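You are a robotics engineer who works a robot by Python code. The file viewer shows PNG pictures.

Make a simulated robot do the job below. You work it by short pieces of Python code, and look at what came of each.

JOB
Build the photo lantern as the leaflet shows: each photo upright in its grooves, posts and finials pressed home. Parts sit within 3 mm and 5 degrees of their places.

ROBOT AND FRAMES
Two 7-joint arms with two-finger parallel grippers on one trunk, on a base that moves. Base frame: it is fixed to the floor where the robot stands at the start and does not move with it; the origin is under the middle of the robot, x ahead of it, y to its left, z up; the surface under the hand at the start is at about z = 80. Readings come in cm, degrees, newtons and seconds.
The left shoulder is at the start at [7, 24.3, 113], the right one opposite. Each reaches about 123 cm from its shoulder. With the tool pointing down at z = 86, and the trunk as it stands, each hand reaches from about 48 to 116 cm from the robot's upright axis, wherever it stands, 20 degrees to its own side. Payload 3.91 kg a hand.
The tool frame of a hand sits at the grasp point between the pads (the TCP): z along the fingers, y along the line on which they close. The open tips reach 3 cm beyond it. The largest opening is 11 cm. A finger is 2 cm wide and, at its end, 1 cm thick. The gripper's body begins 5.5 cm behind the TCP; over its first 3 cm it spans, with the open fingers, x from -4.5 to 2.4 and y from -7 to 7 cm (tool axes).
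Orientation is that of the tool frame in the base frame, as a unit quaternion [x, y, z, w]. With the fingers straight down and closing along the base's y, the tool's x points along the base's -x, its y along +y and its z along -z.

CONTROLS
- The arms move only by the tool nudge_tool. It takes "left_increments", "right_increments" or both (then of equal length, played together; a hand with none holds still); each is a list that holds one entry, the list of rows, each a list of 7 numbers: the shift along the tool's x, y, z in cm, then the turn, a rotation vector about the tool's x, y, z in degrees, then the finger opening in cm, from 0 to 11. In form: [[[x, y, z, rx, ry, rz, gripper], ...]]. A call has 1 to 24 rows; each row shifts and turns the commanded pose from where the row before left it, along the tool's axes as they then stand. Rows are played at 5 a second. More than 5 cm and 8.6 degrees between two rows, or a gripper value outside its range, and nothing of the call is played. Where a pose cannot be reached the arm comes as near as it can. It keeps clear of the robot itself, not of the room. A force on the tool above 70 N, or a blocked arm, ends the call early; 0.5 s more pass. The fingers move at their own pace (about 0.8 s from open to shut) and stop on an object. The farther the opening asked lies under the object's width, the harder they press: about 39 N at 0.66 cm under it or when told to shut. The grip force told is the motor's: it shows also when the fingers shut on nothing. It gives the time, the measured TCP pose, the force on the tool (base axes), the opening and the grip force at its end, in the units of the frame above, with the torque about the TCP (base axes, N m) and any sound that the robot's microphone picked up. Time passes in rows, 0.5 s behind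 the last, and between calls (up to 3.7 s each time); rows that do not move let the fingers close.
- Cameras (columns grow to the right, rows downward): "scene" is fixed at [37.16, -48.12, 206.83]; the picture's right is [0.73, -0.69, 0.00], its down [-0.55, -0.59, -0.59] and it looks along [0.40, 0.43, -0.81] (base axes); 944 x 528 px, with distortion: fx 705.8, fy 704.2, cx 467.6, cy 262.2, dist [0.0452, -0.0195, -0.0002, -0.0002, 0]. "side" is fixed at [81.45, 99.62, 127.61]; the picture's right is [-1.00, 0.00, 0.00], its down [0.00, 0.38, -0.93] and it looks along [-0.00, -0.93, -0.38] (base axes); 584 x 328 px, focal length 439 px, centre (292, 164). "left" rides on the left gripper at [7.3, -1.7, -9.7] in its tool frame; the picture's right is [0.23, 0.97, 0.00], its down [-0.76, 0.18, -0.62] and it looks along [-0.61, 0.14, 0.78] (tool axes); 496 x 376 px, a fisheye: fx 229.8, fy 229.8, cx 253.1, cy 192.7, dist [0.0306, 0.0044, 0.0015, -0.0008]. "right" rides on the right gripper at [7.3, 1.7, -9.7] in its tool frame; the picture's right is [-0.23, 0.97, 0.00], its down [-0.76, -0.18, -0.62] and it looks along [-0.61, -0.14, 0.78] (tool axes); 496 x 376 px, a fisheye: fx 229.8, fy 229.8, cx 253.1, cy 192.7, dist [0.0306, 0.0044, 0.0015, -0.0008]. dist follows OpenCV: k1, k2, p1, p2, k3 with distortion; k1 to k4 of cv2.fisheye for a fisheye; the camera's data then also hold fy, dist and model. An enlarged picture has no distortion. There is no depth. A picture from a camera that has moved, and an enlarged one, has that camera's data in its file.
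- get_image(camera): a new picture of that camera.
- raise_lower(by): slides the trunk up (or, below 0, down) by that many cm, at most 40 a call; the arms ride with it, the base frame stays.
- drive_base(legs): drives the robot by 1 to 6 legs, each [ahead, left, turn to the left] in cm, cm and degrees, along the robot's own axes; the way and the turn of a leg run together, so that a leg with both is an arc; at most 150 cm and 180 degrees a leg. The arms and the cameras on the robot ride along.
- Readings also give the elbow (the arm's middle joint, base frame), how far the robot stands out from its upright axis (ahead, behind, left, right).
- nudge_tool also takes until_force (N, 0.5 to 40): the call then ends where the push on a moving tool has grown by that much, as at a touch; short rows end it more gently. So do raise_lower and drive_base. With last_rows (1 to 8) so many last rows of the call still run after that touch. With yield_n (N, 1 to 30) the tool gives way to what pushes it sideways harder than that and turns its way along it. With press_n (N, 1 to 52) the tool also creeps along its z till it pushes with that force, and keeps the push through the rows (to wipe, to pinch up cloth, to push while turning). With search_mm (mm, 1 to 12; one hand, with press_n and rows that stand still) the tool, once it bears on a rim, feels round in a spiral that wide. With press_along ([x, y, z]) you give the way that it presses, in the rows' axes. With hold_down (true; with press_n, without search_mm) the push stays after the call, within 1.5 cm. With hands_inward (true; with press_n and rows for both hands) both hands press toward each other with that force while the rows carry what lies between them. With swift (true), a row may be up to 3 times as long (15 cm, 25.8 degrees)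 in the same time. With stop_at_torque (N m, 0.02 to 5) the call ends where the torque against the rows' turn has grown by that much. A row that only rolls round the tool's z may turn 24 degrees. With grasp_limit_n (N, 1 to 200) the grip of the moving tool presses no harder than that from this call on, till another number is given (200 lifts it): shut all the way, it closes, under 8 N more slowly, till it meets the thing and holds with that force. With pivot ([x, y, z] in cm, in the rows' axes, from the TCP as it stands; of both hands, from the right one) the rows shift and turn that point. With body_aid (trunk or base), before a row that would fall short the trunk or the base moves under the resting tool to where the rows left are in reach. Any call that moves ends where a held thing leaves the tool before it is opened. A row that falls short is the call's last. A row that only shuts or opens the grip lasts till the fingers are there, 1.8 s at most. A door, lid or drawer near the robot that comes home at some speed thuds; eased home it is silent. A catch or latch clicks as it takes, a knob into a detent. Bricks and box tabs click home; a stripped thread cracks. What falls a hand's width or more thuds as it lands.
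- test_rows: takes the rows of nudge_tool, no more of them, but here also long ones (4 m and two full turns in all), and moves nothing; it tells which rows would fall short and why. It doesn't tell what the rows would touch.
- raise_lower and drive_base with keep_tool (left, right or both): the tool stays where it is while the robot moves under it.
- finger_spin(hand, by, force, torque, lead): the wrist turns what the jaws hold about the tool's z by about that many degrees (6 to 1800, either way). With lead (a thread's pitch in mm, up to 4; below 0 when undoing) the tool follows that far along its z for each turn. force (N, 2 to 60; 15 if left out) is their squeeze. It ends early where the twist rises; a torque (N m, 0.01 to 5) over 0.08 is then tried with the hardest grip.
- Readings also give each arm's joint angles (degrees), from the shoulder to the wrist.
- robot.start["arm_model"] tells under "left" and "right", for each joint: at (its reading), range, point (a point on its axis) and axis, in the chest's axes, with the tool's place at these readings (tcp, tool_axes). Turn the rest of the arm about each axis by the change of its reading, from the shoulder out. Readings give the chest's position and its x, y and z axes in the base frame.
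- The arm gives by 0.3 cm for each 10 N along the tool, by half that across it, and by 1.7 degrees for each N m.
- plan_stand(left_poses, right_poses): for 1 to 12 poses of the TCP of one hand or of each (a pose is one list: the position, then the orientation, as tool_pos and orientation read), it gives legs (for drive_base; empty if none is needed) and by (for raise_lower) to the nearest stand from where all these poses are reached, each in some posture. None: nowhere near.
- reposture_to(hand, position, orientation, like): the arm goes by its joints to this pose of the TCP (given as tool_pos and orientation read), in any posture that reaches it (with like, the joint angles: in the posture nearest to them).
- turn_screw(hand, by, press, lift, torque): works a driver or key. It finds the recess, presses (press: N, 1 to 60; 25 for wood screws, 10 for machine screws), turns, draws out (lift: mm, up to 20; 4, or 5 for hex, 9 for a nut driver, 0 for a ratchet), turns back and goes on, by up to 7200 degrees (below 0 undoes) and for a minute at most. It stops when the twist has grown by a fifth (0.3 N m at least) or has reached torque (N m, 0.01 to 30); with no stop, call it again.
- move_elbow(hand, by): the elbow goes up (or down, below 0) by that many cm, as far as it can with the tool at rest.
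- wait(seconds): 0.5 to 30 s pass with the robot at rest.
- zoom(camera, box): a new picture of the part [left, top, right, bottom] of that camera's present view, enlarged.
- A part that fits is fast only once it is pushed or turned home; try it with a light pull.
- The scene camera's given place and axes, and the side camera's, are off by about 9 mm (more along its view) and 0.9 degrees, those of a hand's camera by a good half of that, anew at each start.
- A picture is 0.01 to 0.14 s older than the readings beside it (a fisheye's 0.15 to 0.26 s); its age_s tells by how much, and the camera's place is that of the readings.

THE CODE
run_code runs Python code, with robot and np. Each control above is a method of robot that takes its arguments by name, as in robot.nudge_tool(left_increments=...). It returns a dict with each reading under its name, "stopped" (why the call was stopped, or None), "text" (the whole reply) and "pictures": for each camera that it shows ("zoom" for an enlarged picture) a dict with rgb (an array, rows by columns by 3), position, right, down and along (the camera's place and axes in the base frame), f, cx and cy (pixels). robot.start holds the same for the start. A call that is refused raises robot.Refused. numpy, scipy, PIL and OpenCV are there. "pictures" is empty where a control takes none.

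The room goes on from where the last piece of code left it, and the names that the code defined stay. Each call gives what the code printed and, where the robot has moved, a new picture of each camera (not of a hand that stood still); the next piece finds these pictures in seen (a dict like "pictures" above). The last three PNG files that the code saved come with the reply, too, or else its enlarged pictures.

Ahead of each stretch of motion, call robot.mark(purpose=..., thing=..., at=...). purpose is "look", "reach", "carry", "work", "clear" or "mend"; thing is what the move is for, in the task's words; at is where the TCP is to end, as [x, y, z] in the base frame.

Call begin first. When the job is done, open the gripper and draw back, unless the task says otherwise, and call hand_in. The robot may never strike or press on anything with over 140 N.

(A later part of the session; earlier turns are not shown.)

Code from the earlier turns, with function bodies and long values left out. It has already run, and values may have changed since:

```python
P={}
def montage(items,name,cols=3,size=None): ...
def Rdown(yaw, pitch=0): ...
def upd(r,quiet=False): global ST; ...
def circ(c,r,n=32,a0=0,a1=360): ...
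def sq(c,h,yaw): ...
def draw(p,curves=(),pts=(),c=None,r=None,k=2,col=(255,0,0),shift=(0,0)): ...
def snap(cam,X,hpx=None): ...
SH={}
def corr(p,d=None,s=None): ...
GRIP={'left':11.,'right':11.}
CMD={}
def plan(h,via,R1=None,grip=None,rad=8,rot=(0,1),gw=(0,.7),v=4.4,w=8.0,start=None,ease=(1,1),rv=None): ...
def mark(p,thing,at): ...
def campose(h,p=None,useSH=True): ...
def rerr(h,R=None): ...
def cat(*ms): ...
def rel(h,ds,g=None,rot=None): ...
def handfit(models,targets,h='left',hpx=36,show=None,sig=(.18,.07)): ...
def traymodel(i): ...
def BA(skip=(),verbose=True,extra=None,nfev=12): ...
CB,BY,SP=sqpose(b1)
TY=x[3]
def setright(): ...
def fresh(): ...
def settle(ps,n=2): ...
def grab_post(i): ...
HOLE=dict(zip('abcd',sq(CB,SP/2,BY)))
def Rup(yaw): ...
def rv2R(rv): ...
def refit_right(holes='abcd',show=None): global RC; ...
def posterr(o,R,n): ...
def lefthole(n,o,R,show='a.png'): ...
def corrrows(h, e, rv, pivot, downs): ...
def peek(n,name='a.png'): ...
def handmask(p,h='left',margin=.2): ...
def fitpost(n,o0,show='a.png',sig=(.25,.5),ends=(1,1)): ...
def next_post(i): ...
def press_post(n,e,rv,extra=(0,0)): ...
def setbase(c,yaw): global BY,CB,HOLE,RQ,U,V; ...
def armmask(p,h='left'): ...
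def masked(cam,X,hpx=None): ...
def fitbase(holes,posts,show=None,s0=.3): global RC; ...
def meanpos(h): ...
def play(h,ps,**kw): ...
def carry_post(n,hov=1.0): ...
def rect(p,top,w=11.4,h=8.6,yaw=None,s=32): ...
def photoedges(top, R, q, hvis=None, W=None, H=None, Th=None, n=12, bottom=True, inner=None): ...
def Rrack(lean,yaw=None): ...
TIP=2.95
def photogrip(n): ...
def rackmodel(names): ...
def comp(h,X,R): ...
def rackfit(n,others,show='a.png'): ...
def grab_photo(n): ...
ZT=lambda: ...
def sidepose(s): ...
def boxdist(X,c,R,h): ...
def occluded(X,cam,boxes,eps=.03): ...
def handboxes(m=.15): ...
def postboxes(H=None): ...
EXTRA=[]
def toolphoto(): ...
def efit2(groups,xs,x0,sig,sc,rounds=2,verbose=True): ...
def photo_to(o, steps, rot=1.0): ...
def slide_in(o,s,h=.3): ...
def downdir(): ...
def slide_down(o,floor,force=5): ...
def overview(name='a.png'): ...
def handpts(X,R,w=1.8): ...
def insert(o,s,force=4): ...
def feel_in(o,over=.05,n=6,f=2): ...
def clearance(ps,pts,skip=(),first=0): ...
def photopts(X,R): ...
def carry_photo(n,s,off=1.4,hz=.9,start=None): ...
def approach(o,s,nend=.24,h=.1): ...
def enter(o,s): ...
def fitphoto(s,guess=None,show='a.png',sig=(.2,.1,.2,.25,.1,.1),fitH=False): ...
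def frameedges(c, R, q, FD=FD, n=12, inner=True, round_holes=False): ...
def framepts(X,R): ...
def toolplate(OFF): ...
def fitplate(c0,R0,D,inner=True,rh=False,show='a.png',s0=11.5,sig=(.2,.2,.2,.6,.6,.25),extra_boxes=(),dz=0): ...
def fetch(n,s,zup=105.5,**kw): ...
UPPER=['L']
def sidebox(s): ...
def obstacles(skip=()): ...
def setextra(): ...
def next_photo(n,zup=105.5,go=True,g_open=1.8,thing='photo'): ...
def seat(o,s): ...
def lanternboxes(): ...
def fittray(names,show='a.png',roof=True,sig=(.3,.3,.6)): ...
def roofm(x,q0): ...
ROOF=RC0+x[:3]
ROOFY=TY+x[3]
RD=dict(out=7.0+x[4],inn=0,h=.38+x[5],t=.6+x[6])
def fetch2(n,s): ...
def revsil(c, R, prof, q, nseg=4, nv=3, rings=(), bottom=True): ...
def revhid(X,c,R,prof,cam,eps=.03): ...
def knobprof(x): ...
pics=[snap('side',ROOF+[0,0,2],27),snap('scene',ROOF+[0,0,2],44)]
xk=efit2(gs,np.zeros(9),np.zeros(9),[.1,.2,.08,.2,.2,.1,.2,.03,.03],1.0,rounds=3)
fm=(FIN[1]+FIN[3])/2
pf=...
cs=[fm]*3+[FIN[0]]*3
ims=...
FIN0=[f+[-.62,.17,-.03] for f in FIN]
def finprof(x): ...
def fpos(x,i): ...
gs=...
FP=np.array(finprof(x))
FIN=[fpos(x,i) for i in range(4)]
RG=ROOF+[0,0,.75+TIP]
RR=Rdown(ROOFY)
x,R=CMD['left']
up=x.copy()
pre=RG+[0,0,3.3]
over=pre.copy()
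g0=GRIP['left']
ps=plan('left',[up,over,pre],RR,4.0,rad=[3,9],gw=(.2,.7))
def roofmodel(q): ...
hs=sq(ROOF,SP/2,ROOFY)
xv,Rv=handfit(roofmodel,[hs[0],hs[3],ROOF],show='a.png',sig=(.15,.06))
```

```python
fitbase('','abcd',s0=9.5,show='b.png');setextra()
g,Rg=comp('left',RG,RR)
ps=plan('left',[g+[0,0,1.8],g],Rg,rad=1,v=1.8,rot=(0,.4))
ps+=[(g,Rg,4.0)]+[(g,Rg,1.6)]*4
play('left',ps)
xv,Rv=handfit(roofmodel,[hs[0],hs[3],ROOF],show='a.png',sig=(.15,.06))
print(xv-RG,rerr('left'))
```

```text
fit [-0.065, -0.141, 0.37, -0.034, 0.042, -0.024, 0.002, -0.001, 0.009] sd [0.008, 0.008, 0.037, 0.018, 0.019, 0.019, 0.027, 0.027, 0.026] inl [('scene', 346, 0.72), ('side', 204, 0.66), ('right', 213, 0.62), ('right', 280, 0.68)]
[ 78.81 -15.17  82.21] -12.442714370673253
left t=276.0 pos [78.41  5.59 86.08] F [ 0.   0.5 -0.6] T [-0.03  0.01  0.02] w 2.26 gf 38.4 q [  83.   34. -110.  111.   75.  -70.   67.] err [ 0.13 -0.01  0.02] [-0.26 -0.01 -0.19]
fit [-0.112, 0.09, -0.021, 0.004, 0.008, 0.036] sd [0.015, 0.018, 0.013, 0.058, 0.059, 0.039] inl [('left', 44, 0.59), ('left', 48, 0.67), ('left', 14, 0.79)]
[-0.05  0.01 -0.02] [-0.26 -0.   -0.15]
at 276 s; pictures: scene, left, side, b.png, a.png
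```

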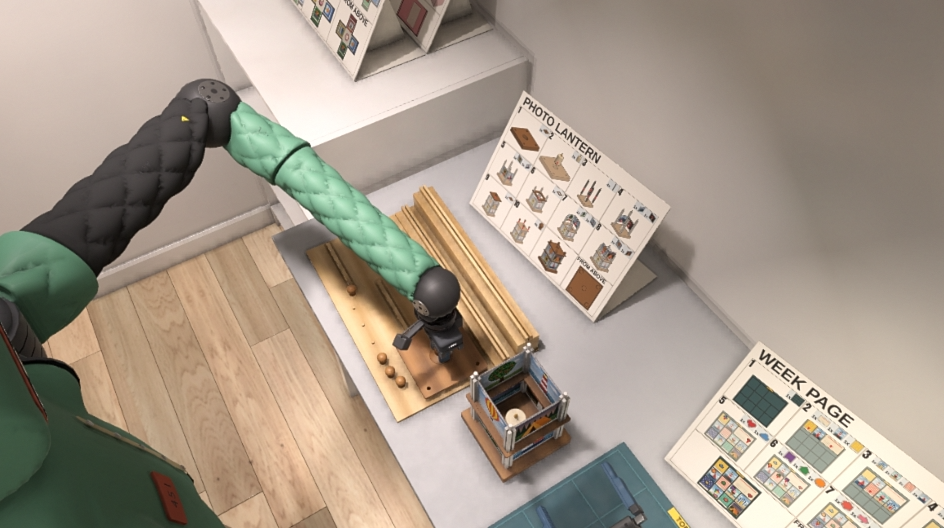

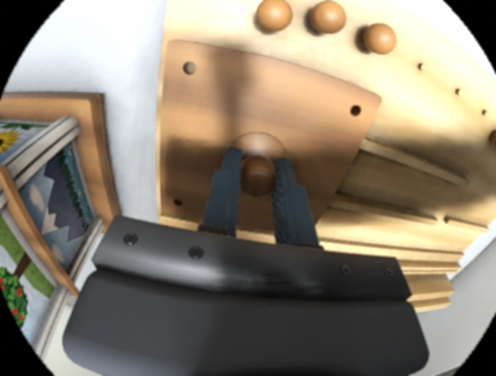

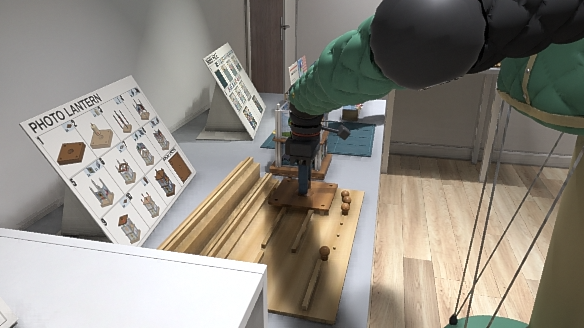

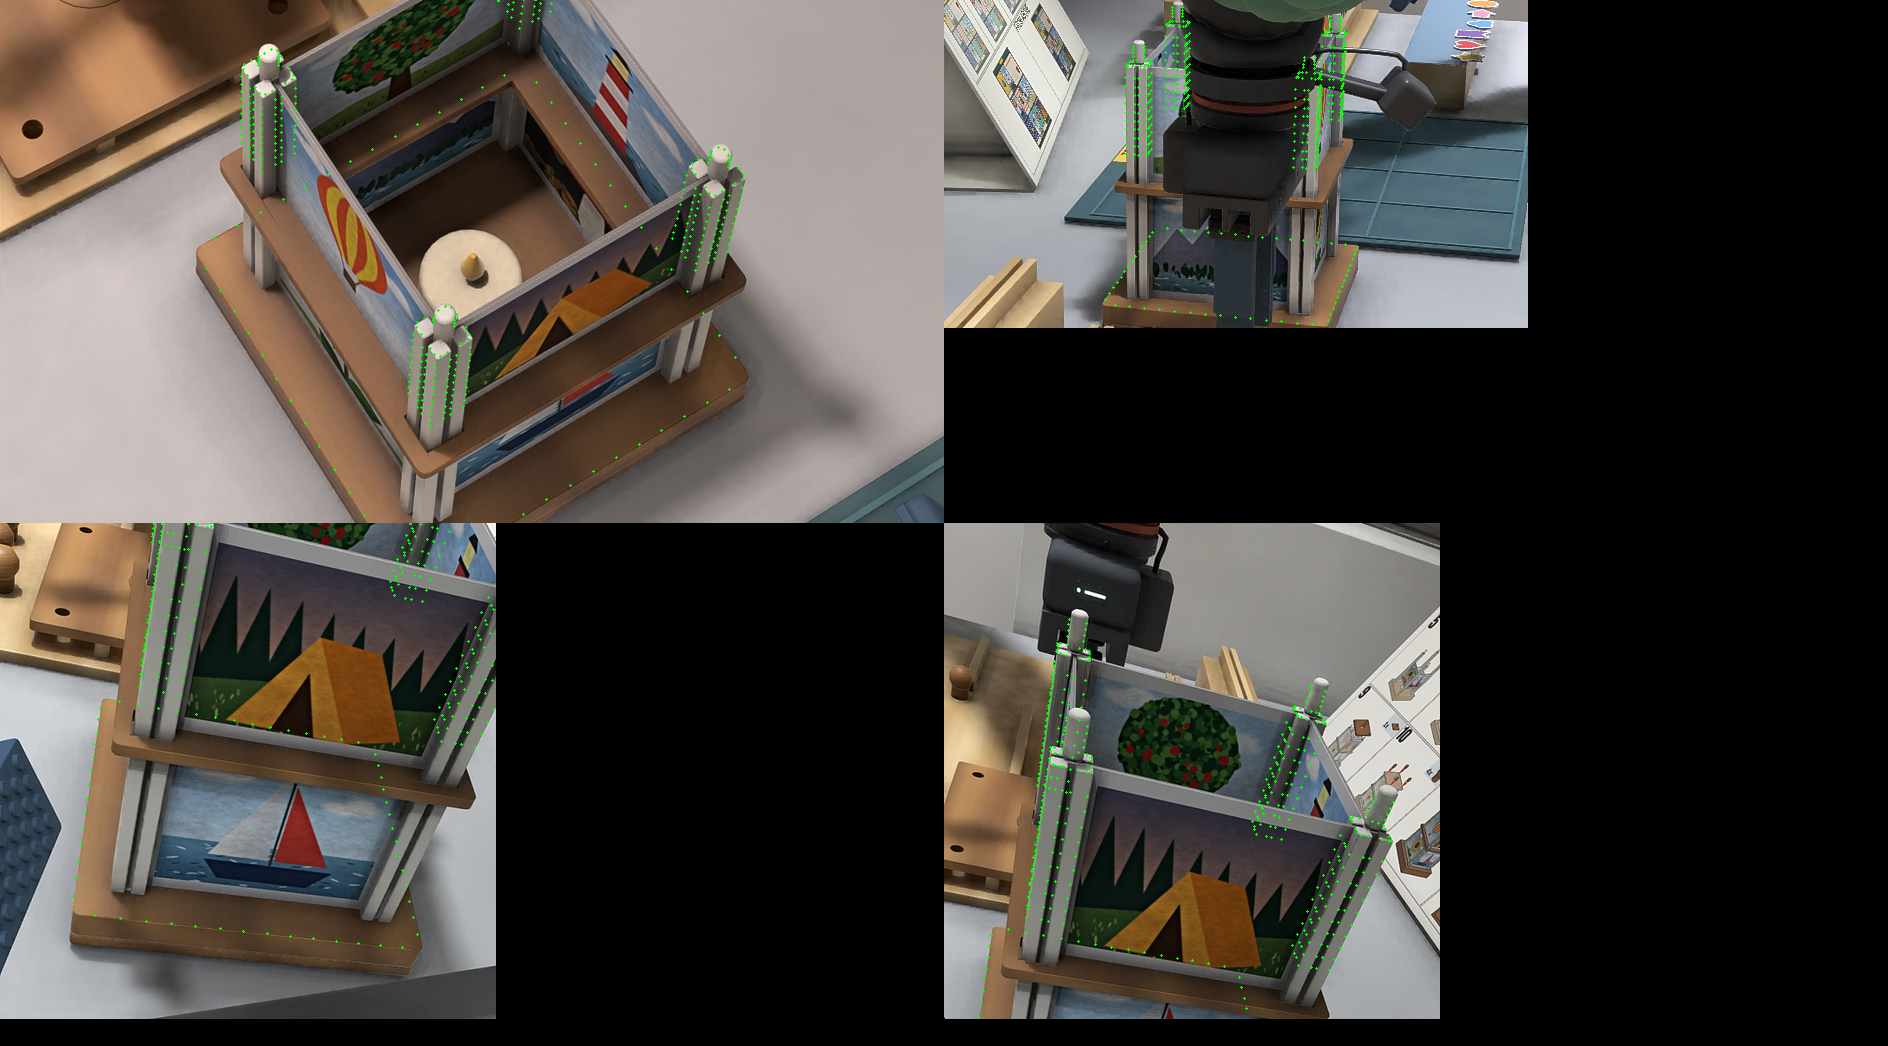

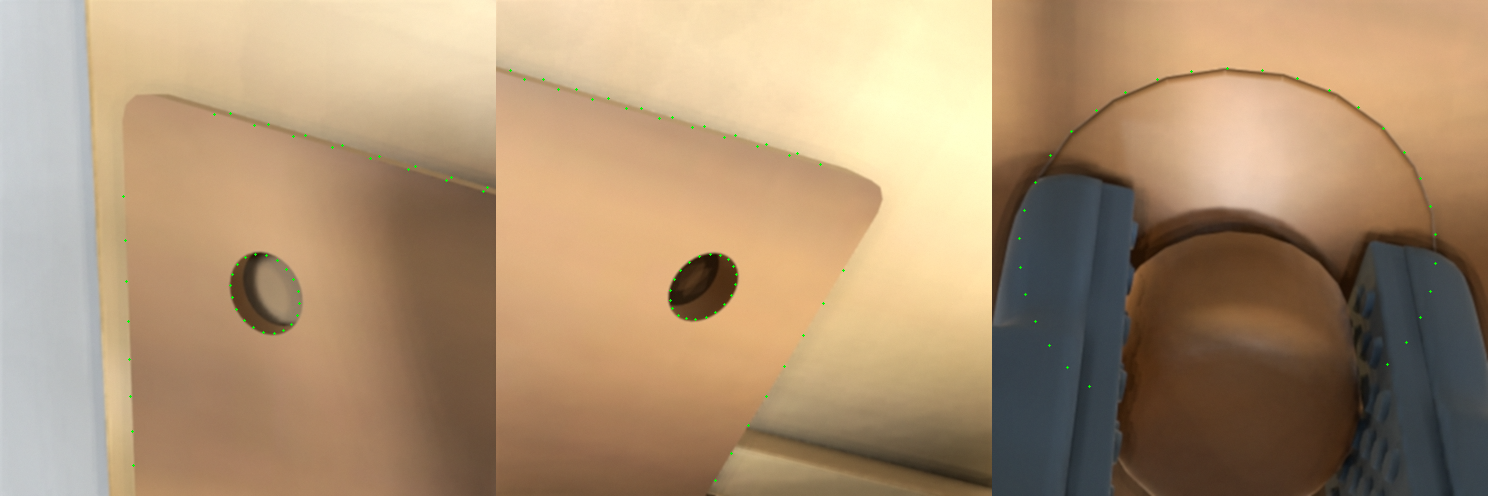

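```python
ROFF=Rv.T@(ROOF-xv);RREL=Rv.T@Rup(ROOFY)
def roofpose():
    xv,Rv=campose('left');return xv+Rv@ROFF,Rv@RREL
def roofpts(X,R):
    s=np.linspace(-7,7,15);g=np.array([[a,b,-.61] for a in s for b in s]);return X+(ROFF+g@RREL.T)@R.T
PIN=ZT()+1.45
Rt=rv2R([0,0,BY-ROOFY])@CMD['left'][1]
ctop=CB.copy();ctop[2]=PIN+.8+RD['t'];t=ctop-rv2R([0,0,BY-ROOFY])@Rv@ROFF
x=xv.copy();CMD['left']=(x,CMD['left'][1])
up=x.copy();up[2]=t[2]+2.6
ps=plan('left',[up,t+[0,0,2.6],t],Rt,rad=[8,2.4],rot=(.25,.8))
clearance([(x,CMD['left'][1],0)]+ps,roofpts)
mark('carry','roof',t-[0,0,2.25])
play('left',settle(ps))
o=fitplate(*roofpose(),RD,inner=False,rh=True,extra_boxes=EXTRA+[(roofpose()[0]+[0,0,1.7],np.eye(3),(1.2,1.2,1.4))])
```

```text
postd 7.0 postd 7.0 postd 7.0 postd 7.0 pind 5.9 pind 3.8 pind 3.2 pinc 3.4 pinc 3.4 pinb 1.9 pinb 0.8
left t=279.6 pos [ 78.61 -15.18 104.63] F [-0.3  0.4 -0.4] T [0.01 0.   0.01] w 2.26 gf 38.3 q [  93.   15. -100.  104.   90.  -80.   77.] err [-0.04 -0.04  0.04] [-0.08 -0.1  -0.3 ]
fit [-0.02, 0.03, 0.14, -0.1, -0.07, -0.1, -0.0, 0.02, -0.04, -0.01, -0.02, 0.03, 0.13, 0.02, 0.02, 0.01, -0.01, 0.02, -0.02, -0.0, -0.05, 0.01] inl [('left', 47, 0.64), ('left', 47, 0.66), ('scene', 294, 0.95), ('side', 515, 0.85), ('right', 220, 0.8), ('right', 179, 0.94)]
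PLATE u 0.058 v -0.008 bottom above post tops 2.411 | tilt u 0.11 v -0.13 yaw -0.20
at 280 s; pictures: scene, left, side, a.png
```

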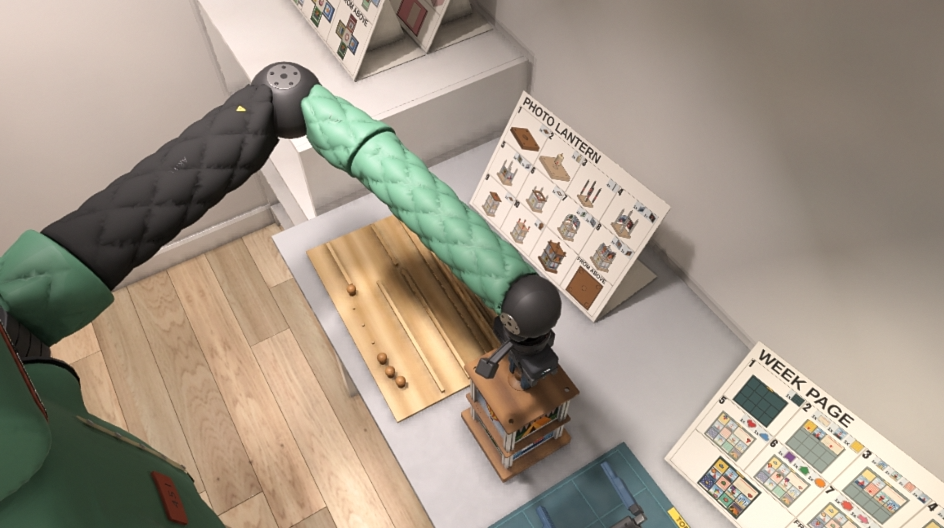

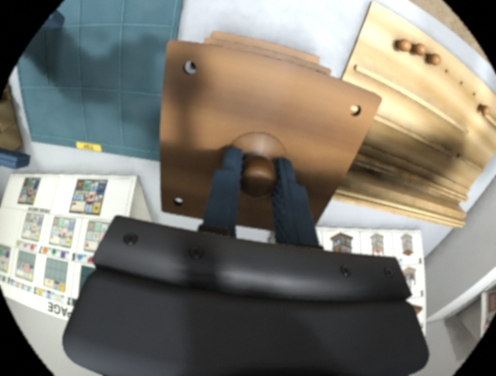

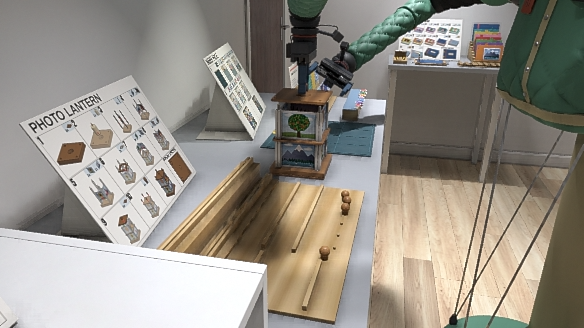

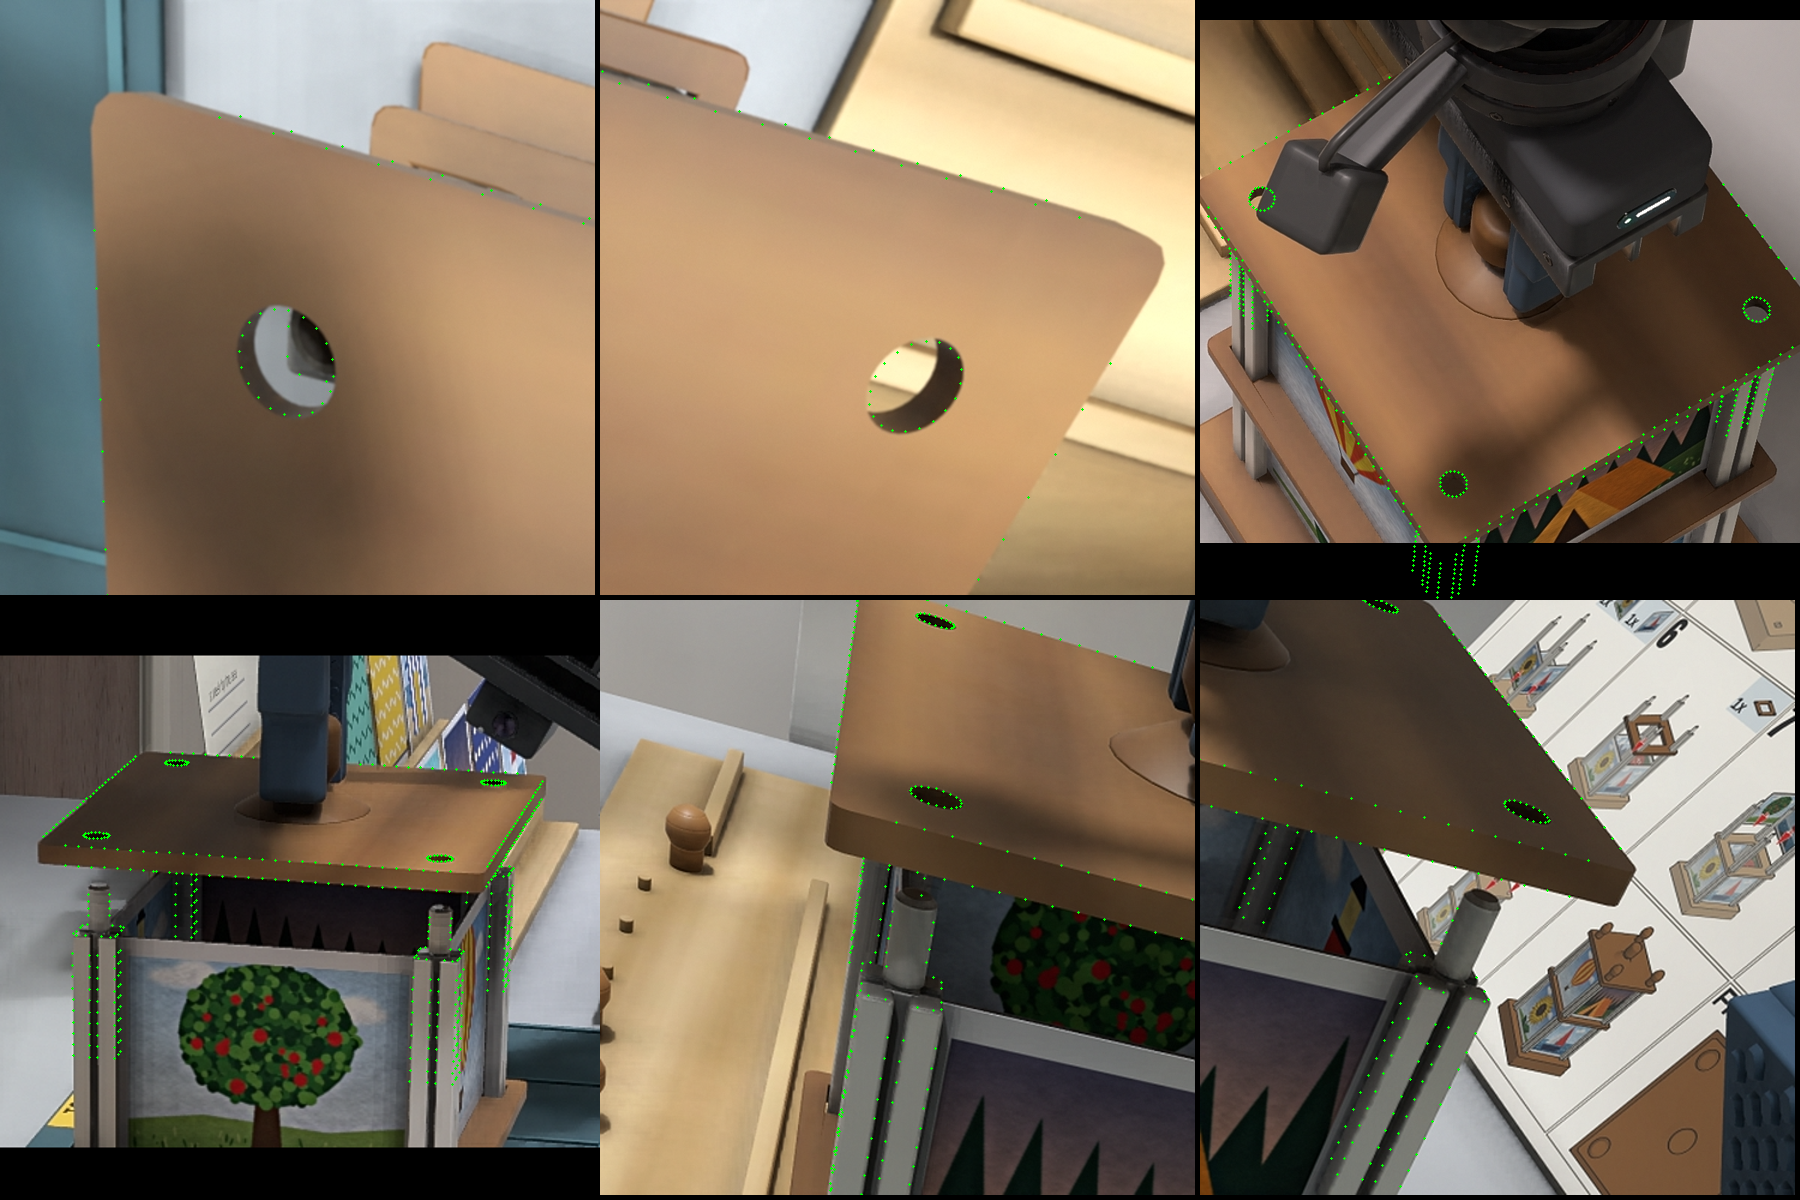

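```python
RD['h']=.415
ps=corrrows('left',o['e']*.8,o['rv']*np.array([0,0,.5]),o['c'],[.35,.68,.85,.85,.85])
play('left',ps)
kb=lambda:EXTRA+[(roofpose()[0]+[0,0,1.7],np.eye(3),(1.2,1.2,1.4))]
o=fitplate(*roofpose(),RD,inner=False,rh=True,extra_boxes=kb())
```

```text
left t=280.6 pos [ 78.64 -15.04 103.87] F [-0.1  0.1 -1.5] T [ 0.05  0.02 -0.02] w 2.26 gf 38.6 q [  93.   15. -101.  104.   89.  -80.   77.] err [-0.04  0.03  0.12] [-0.07 -0.14 -0.49]
fit [0.01, 0.11, 0.11, -0.1, -0.01, -0.06, -0.0, 0.02, -0.06, -0.0, 0.01, 0.1, 0.12, 0.01, 0.02, 0.01, -0.02, 0.02, -0.01, 0.01, -0.06, -0.0] inl [('left', 50, 0.88), ('left', 47, 0.96), ('scene', 267, 0.93), ('side', 492, 0.87), ('right', 207, 0.81), ('right', 182, 0.94)]
PLATE u -0.056 v 0.073 bottom above post tops 1.594 | tilt u 0.11 v -0.12 yaw -0.24
at 281 s; pictures: scene, left, side, a.png
```

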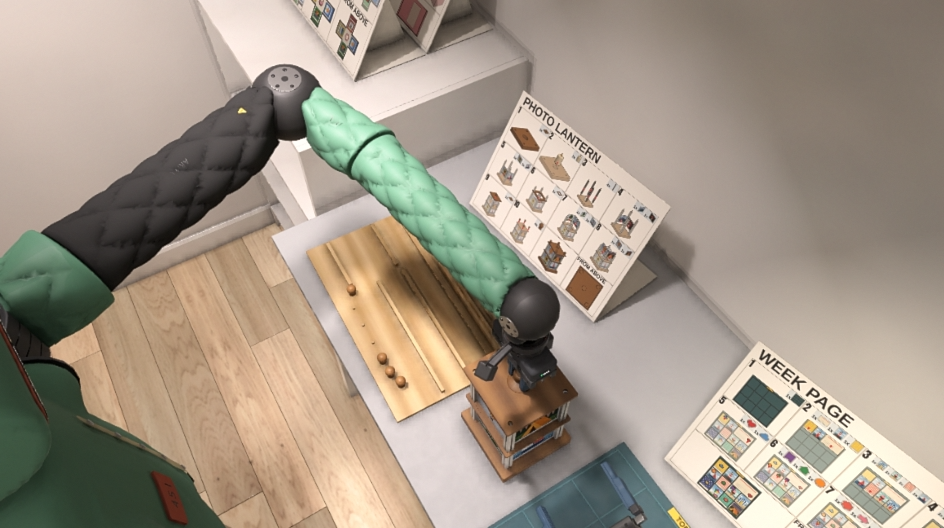

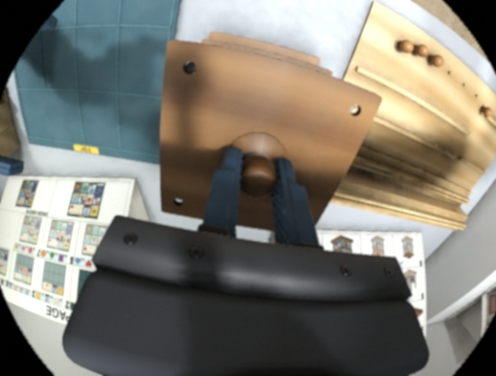

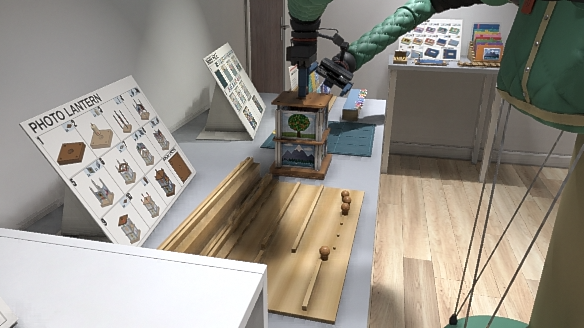

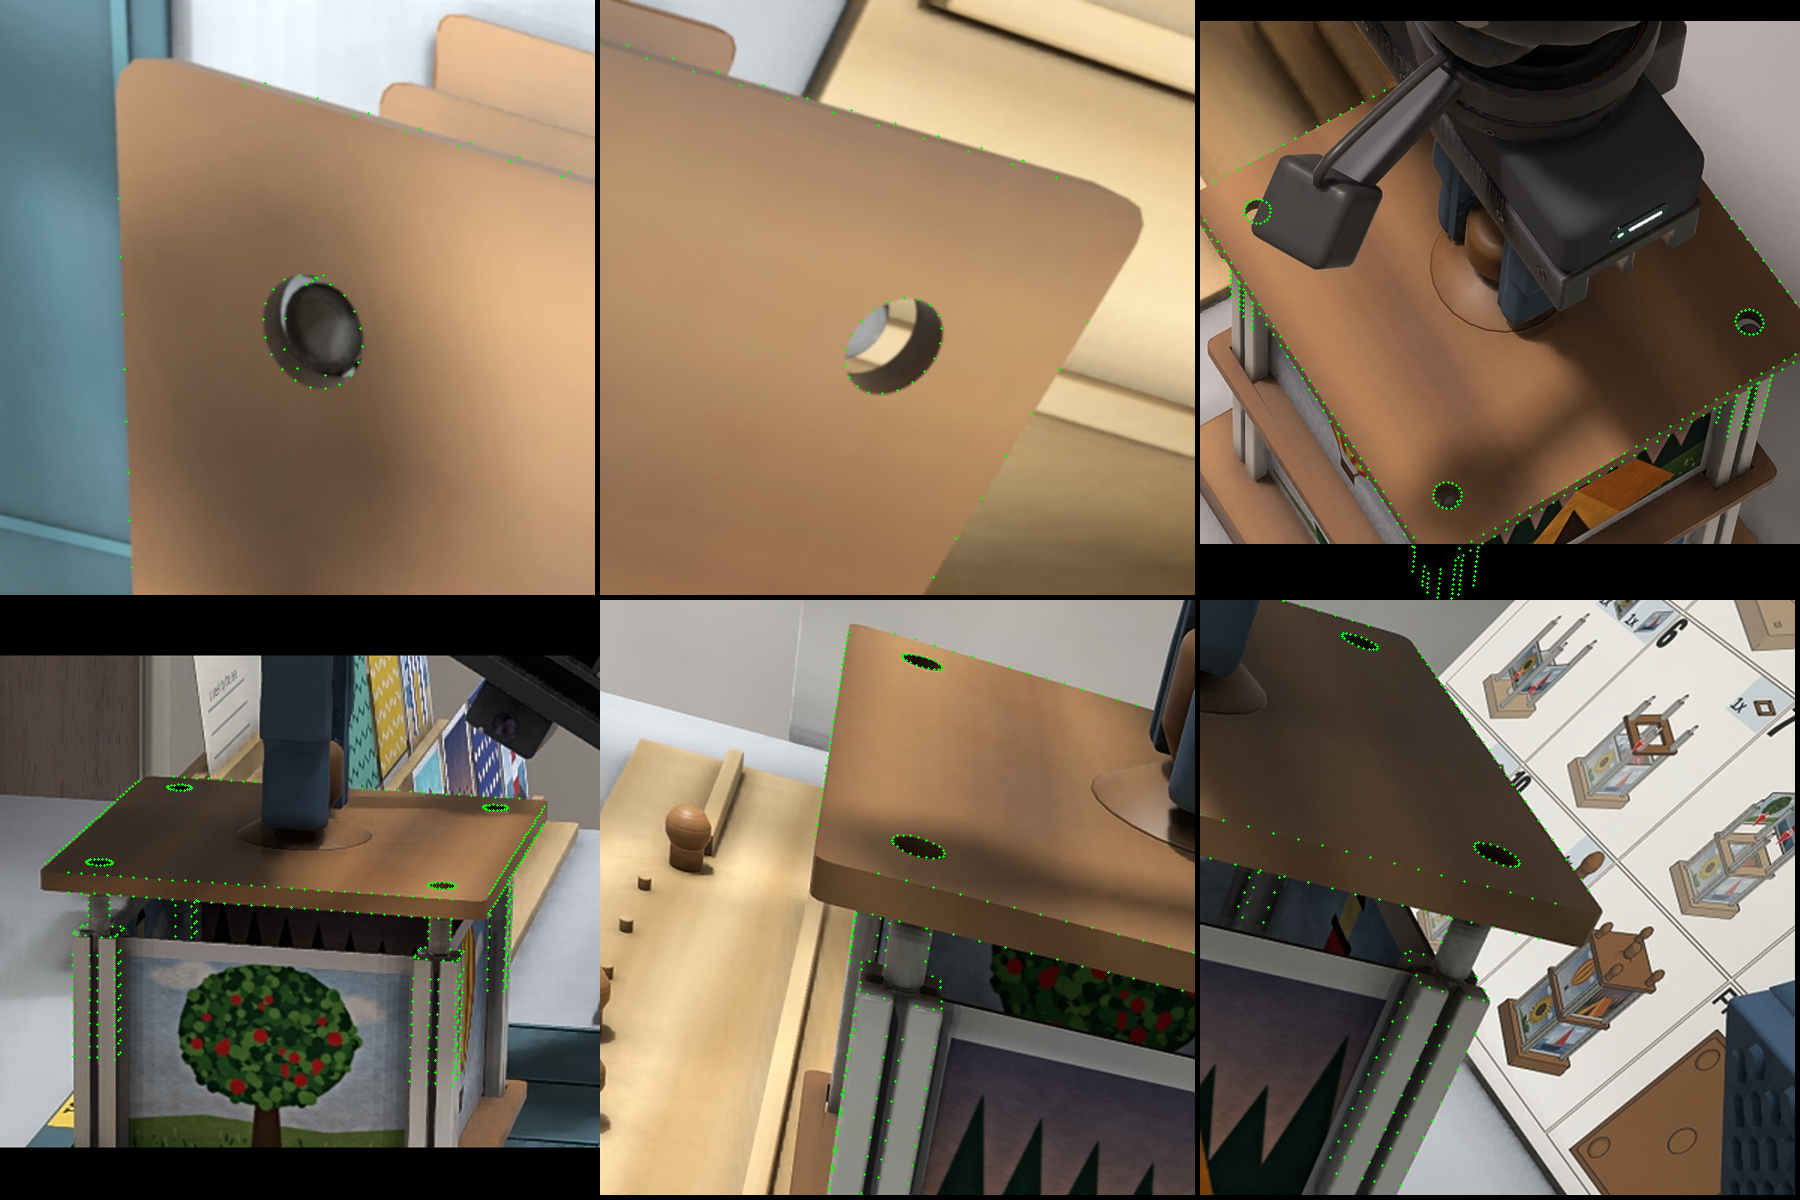

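```python
D=o['e'][2];d=downdir()
x2,R2,_=corrrows('left',o['e']*.95,o['rv']*np.array([0,0,.5]),o['c'],[0])[0]
mark('work','roof',x2+D*d)
st=[.04,.12,.25,.45,.8,D-.35,D-.15,D+.05,D+.25,D+.45]
z0=meanpos('left')[2]
r=play('left',[(x2+s*d,R2,GRIP['left']) for s in st],until_force=4)
print(z0-meanpos('left')[2],'of',D)
upd(robot.wait(seconds=.5),True);fresh()
o=fitplate(*roofpose(),RD,inner=False,rh=True,extra_boxes=kb())
```

```text
left t=283.0 pos [ 78.74 -14.95 102.21] F [ 0.   0.3 -1.1] T [0.   0.03 0.03] w 2.26 gf 38.2 q [  92.   14. -101.  104.   88.  -79.   77.] err [0.08 0.13 0.52] [-0.09 -0.02 -0.12]
  >> ["stopped in row 9 (left hand): the force on the tool changed by as much as was asked; the commanded pose now lies on the row's line, as far along as the tool got"]
1.6428859018376727 of 1.5944907745287242
fit [-0.15, 0.11, 0.16, -0.04, 0.03, -0.06, -0.01, 0.01, -0.05, 0.0, -0.15, 0.11, 0.17, 0.01, 0.01, 0.0, -0.01, 0.01, -0.01, 0.03, -0.04, -0.01] inl [('left', 36, 0.97), ('left', 43, 0.98), ('scene', 216, 0.91), ('side', 419, 0.83), ('right', 175, 0.81), ('right', 145, 0.89)]
PLATE u 0.001 v 0.044 bottom above post tops 0.021 | tilt u 0.15 v 0.05 yaw 0.24
at 283 s; pictures: scene, left, side, a.png
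```

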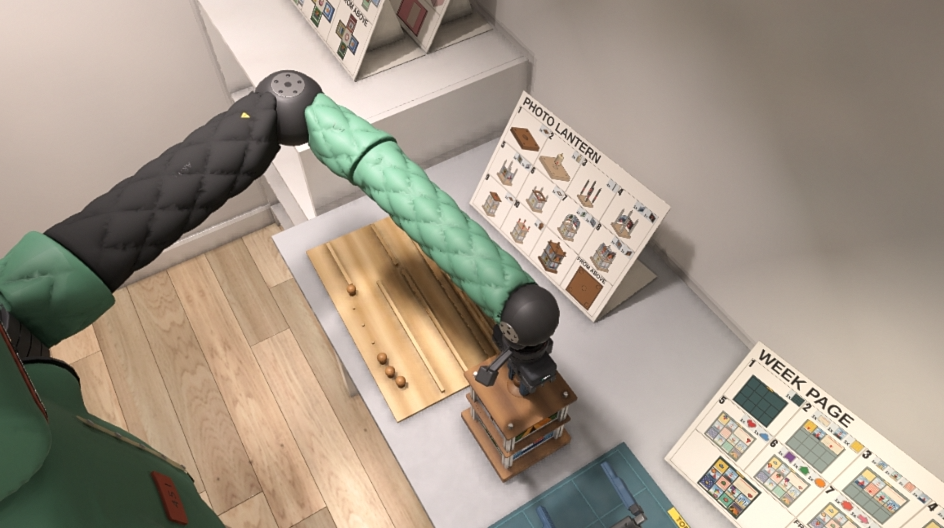

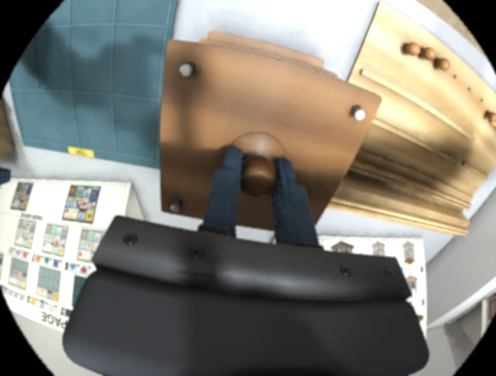

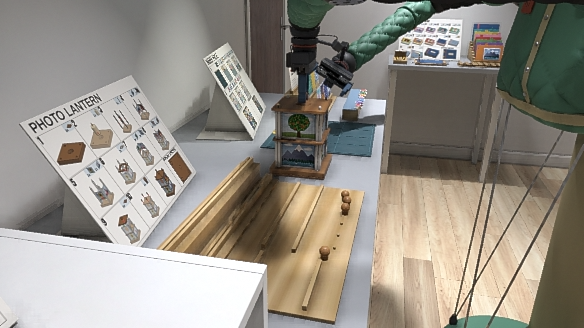

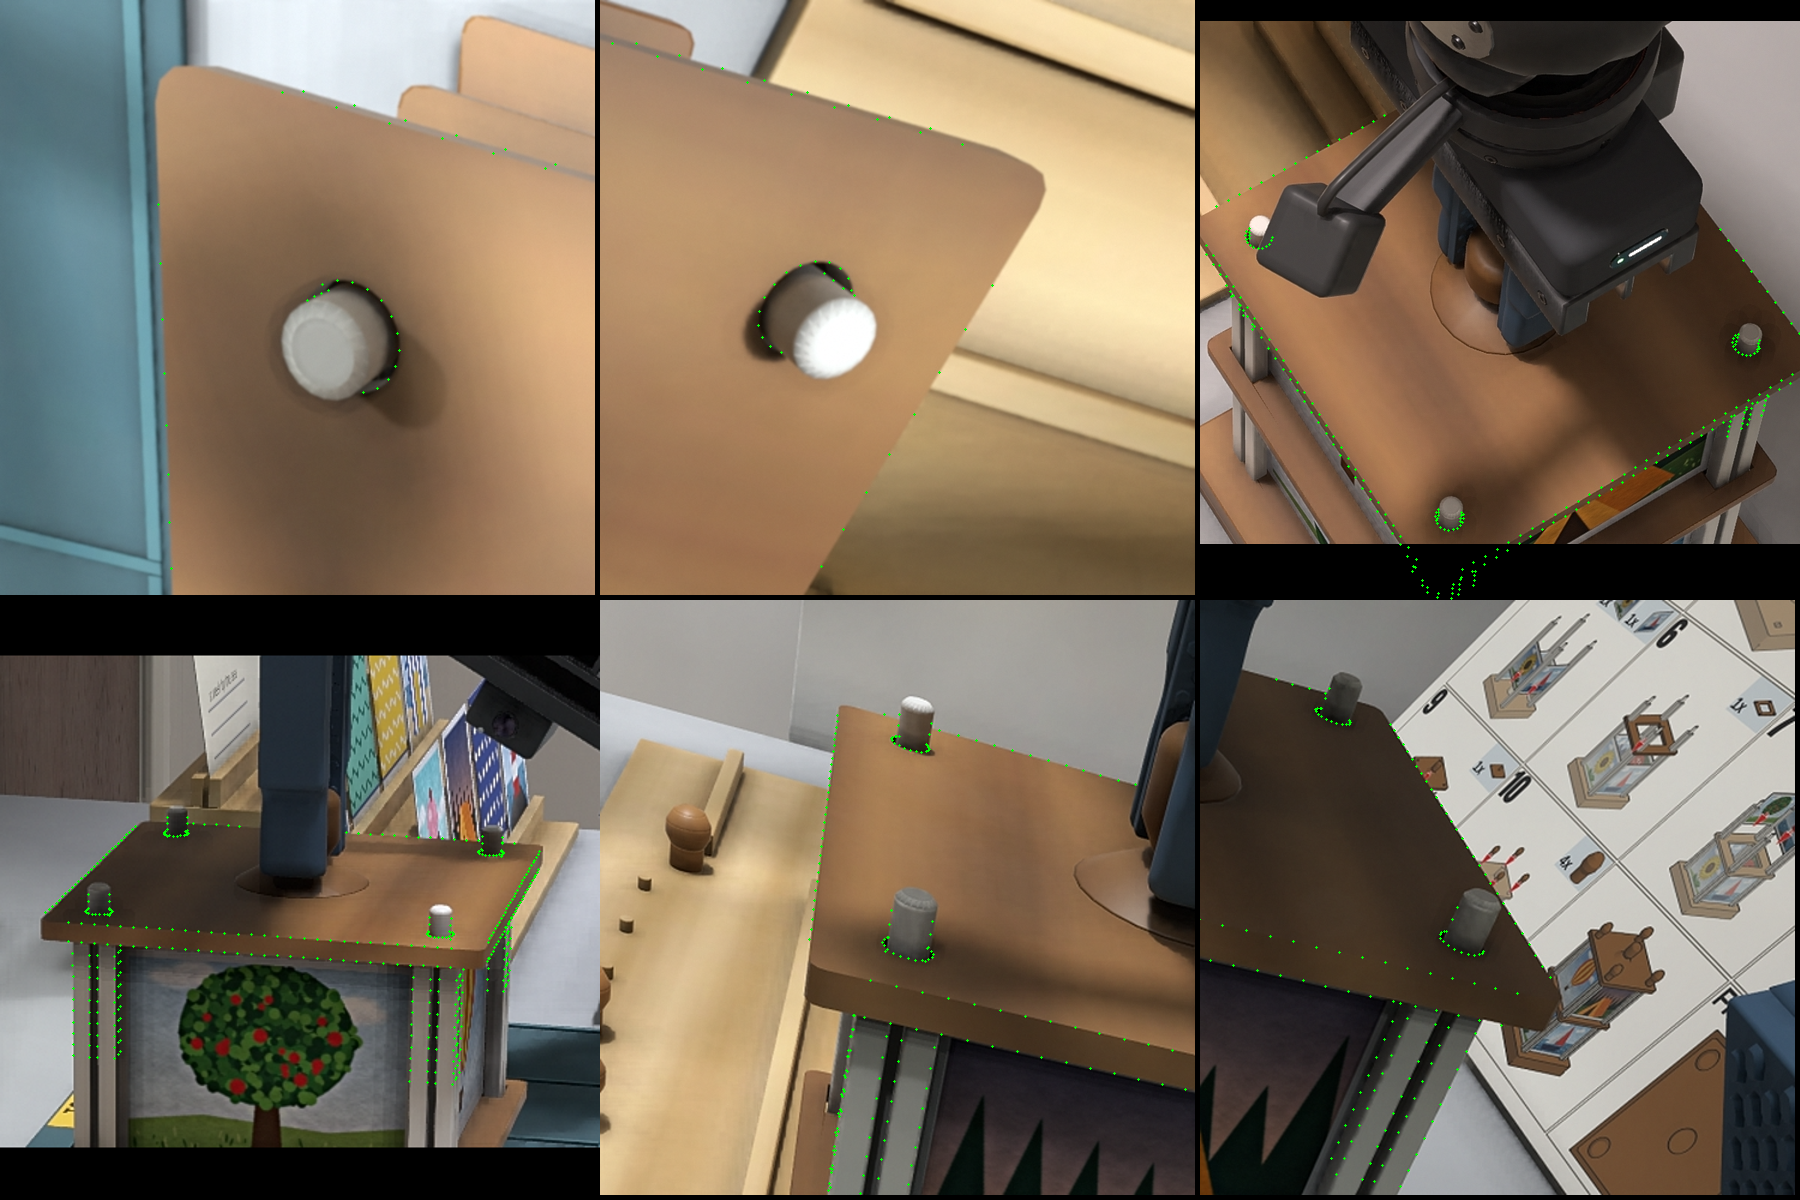

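```python
ZR=ZT()+RD['t'];print(ZR,o['c'])
PLACED=[];ONTRAY=[0,1,2,3]
_obs1=obstacles
def obstacles(skip=()):
    O=_obs1([]);c=CB.copy();c[2]=ZR-.3;O['roof']=(c,Rup(BY),np.array([7,7,.31]));O['knob']=(c+[0,0,1.8],Rup(BY),np.array([1.2,1.2,1.5]))
    O['frame']=(CB+[0,0,7.85],Rup(BY),np.array([6.8,6.8,.3]));O['base']=(CB-[0,0,1],Rup(BY),np.array([7.5,7.5,1]))
    for n in PLACED: h=HOLE[n].copy();h[2]=ZR+1.37;O['fin'+n]=(h,Rup(BY),np.array([1,1,1.37]))
    for i in ONTRAY: O['t%d'%i]=(FIN[i]+[0,0,1.37],Rup(TY),np.array([1,1,1.37]))
    for k in skip: O.pop(k,None)
    return O
FG=.62+TIP;RF=Rdown(-12.5-90)
def finmodel(ids):
    def f(q):
        ms=[]
        for i in ids:
            X,T,k=revsil(FIN[i],np.eye(3),FP,q,nseg=5,nv=5,rings=(0,1))
            r=FP[3,0];Xc,Tc=circ(FIN[i]+[0,0,1.75],r,28);X=np.vstack([X,Xc]);T=np.vstack([T,Tc]);k=np.r_[k,np.zeros(28,bool)]
            for j in ids: k&=~revhid(X,FIN[j],np.eye(3),FP,q['position'])
            ms.append((X[k],T[k]))
        return cat(*ms)
    return f
def to_finial(i,thing,gopen,rise,go=True,gpre=3.3,skip=()):
    x,R=CMD['left'];g=FIN[i]+[0,0,FG];pre=g+[0,0,3.0];up=x+[0,0,rise];over=pre.copy();over[2]=up[2]-1
    L1=rise;Lt=L1+np.linalg.norm(over-up)+np.linalg.norm(pre-over)
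    g0=GRIP['left'];GRIP['left']=gopen
    ps=plan('left',[up,over,pre],RF,gpre,rad=[2.2,9],rot=((L1-.7)/Lt,.88),gw=(.3,.8),w=7.8);GRIP['left']=g0
    clearance([(x,R,0)]+ps,lambda X,R:handpts(X,R,gopen),skip,first=1)
    if not go:
        for p in ps: print(np.round(p[0],1),round(p[2],1))
        return
    mark('clear',thing,up)
    play('left',rel('left',[[0,0,0]],gopen))
    mark('reach','finial',g)
    play('left',settle(ps))
    ids=[j for j in ONTRAY if np.linalg.norm(FIN[j]-FIN[i])<5]
    xv,Rv=handfit(finmodel(ids),[FIN[j]+[0,0,1.2] for j in ids],hpx=30,show='a.png',sig=(.15,.05))
    print('vis err',xv-CMD['left'][0],rerr('left'))
to_finial(3,'roof',3.7,5.2,go=False)
```

```text
98.6346127911067 [ 78.81 -15.12  98.66]
knob 1.3 knob 2.6 knob 3.2 pind 4.5 pind 4.6 roof 5.6 roof 6.9 roof 8.6 roof 10.4 roof 11.7 roof 11.7 t2 9.4 t2 5.3 t2 2.5 t2 1.8
[ 78.8 -15.1 104.1] 3.7
[ 78.1 -13.5 107.3] 3.7
[ 76.6 -10.2 107.2] 3.7
[ 75.4  -7.5 107. ] 3.7
[ 74.4  -5.2 106.9] 3.7
[ 73.4  -3.  106.8] 3.6
[ 72.4  -0.9 106.7] 3.6
[ 71.5   1.2 106.3] 3.5
[ 70.6   3.1 105.4] 3.5
[ 69.9   4.8 103.9] 3.5
[ 69.4   5.9 101.8] 3.4
[69.1  6.5 99.1] 3.4
[69.1  6.6 95.7] 3.3
[69.1  6.6 91.6] 3.3
[69.1  6.6 88.5] 3.3
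[69.1  6.6 87.3] 3.3
at 283 s; pictures: none, as the robot has not moved
```

```python
to_finial(3,'roof',4.0,5.4)
```

```text
knob 1.5 knob 2.8 knob 3.3 pind 4.7 pind 4.8 roof 5.8 roof 7.1 roof 8.8 roof 10.5 roof 11.8 roof 11.8 t2 9.4 t2 5.3 t2 2.6 t2 1.9
left t=284.0 pos [ 78.7  -15.04 102.13] F [ 0.9 -0.5  0.5] T [ 0.02 -0.01 -0.01] w 4.05 gf 0.1 q [  91.   14. -101.  104.   88.  -79.   77.] err [-0.04 -0.03 -0.06] [-0.04  0.03 -0.12]
left t=287.8 pos [68.76  6.6  87.5 ] F [ 0.1 -0.6  0.3] T [-0.01  0.01  0.02] w 3.29 gf 0.0 q [  84.   37. -112.  123.   70.  -71.  -12.] err [-0.28  0.01  0.08] [0.01 0.27 0.04]
fit [0.138, 0.066, 0.125, 0.001, -0.003, 0.009] sd [0.015, 0.018, 0.031, 0.049, 0.049, 0.046] inl [('left', 68, 0.69), ('left', 81, 0.64)]
vis err [-0.11  0.05  0.13] [0.01 0.26 0.05]
at 288 s; pictures: scene, left, side, a.png
```

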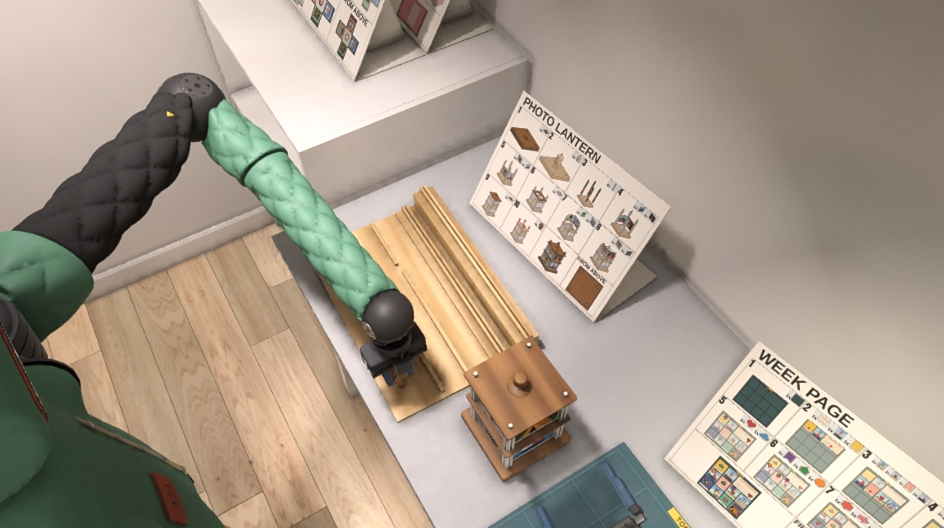

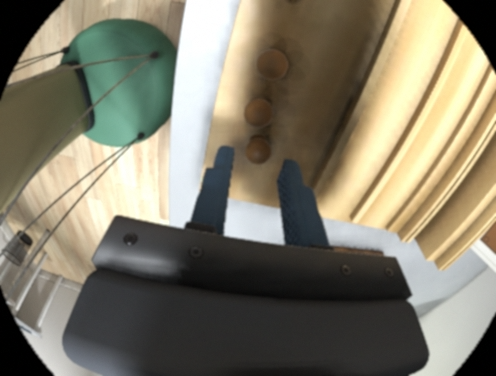

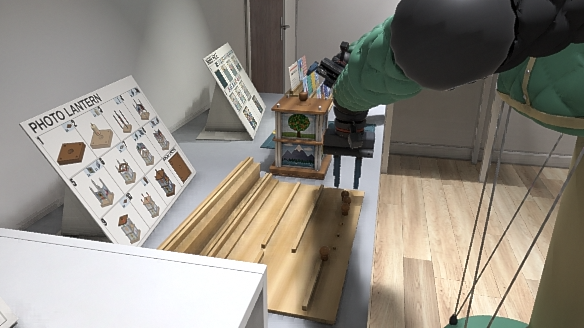

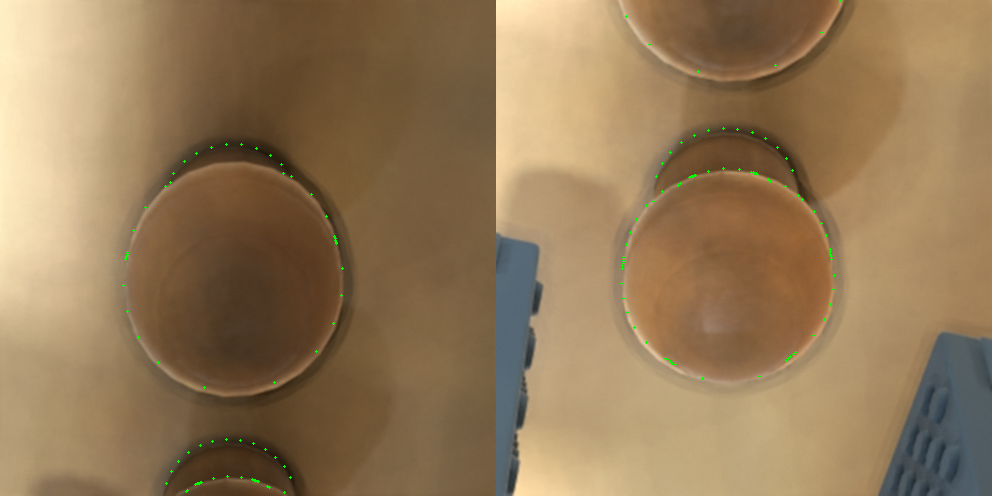

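```python
def pinprof(h,r=.335): return np.array([(r,0.05),(r,h-.13),(r-.04,h-.04),(r-.13,h),(.01,h+.002)])
def H3(n): h=HOLE[n].copy();h[2]=ZR;return h
def fitpins(names='abcd',show='a.png'):
    global ROOFC,ROOFYAW,PINS,PINH,PINR
    c0=CB.copy();c0[2]=ZR
    pics=[snap('scene',c0,48),snap('side',c0,27)]+[snap('right',H3(n)+[0,0,.5],30) for n in 'ab']
    for p in pics[:2]: armmask(p)
    s0=SH[pics[-1]['shot']]
    def cam(x,p): return corr(p,None,s0+np.r_[x[14:17],0,0,0]) if p['cam']=='right' else corr(p)
    def pin(x,n): i=4+2*'abcd'.index(n);return H3(n)+[x[i],x[i+1],x[2]]
    def mod(x,q0):
        c=c0+x[:3];X,T=cat(frameedges(c,Rup(BY+x[3]),q0,dict(RD,h=.415),n=24,inner=False,round_holes=True),circ(c,2.2,40));K=[np.ones(len(X),bool)];X=[X];T=[T]
        for n in names:
            a=revsil(pin(x,n),np.eye(3),pinprof(.86+x[12],.335+x[13]),q0,nseg=5,nv=2);X.append(a[0]);T.append(a[1]);K.append(a[2])
        return np.vstack(X),np.vstack(T),np.concatenate(K)
    gs=[];x=np.zeros(17)
    for p in pics:
        q0=cam(x,p);X,T,k=mod(x,q0);k&=~occluded(X,q0['position'],handboxes()+[(c0+[0,0,1.8],np.eye(3),(1.2,1.2,1.3))])
        for n in 'abcd': k&=~revhid(X,H3(n),np.eye(3),FP if n in PLACED else pinprof(.86),q0['position'])
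        gs.append((p,lambda x,p=p,q0=q0,k=k:(cam(x,p),*[m[k] for m in mod(x,q0)[:2]])))
    x=efit2(gs,x,np.zeros(17),[.1,.1,.04,.4]+[.06]*8+[.05,.02]+[.04]*3,1.0,rounds=3)
    ROOFC=c0+x[:3];ROOFYAW=BY+x[3];PINS={n:pin(x,n) for n in 'abcd'};PINH=.86+x[12];PINR=.335+x[13];print(ROOFC,ROOFYAW,PINS,PINH,PINR)
    if show: montage([draw(dict(p,position=p['position']+(x[14:17] if p['cam']=='right' else 0)),pts=[f(x)[1]],c=c,r=r,k=k) for (p,f),c,r,k in zip(gs,(c0,c0,None,None),(320,220,0,0),(1.4,2,1.8,1.8))],show,2)
fitpins()
```

```text
Traceback (most recent call last):
  File "code121", line 24, in <module>
    fitpins()
    ~~~~~~~^^
  File "code121", line 21, in fitpins
    x=efit2(gs,x,np.zeros(17),[.1,.1,.04,.4]+[.06]*8+[.05,.02]+[.04]*3,1.0,rounds=3)
  File "code71", line 73, in efit2
    q,X,Tn=f(x)
           ~^^^
  File "code121", line 20, in <lambda>
    gs.append((p,lambda x,p=p,q0=q0,k=k:(cam(x,p),*[m[k] for m in mod(x,q0)[:2]])))
                                                    ~^^^
IndexError: boolean index did not match indexed array along axis 0; size of axis is 472 but size of corresponding boolean axis is 448
at 288 s; pictures: 1245_zoom.png, 1246_zoom.png, 1247_zoom.png
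```

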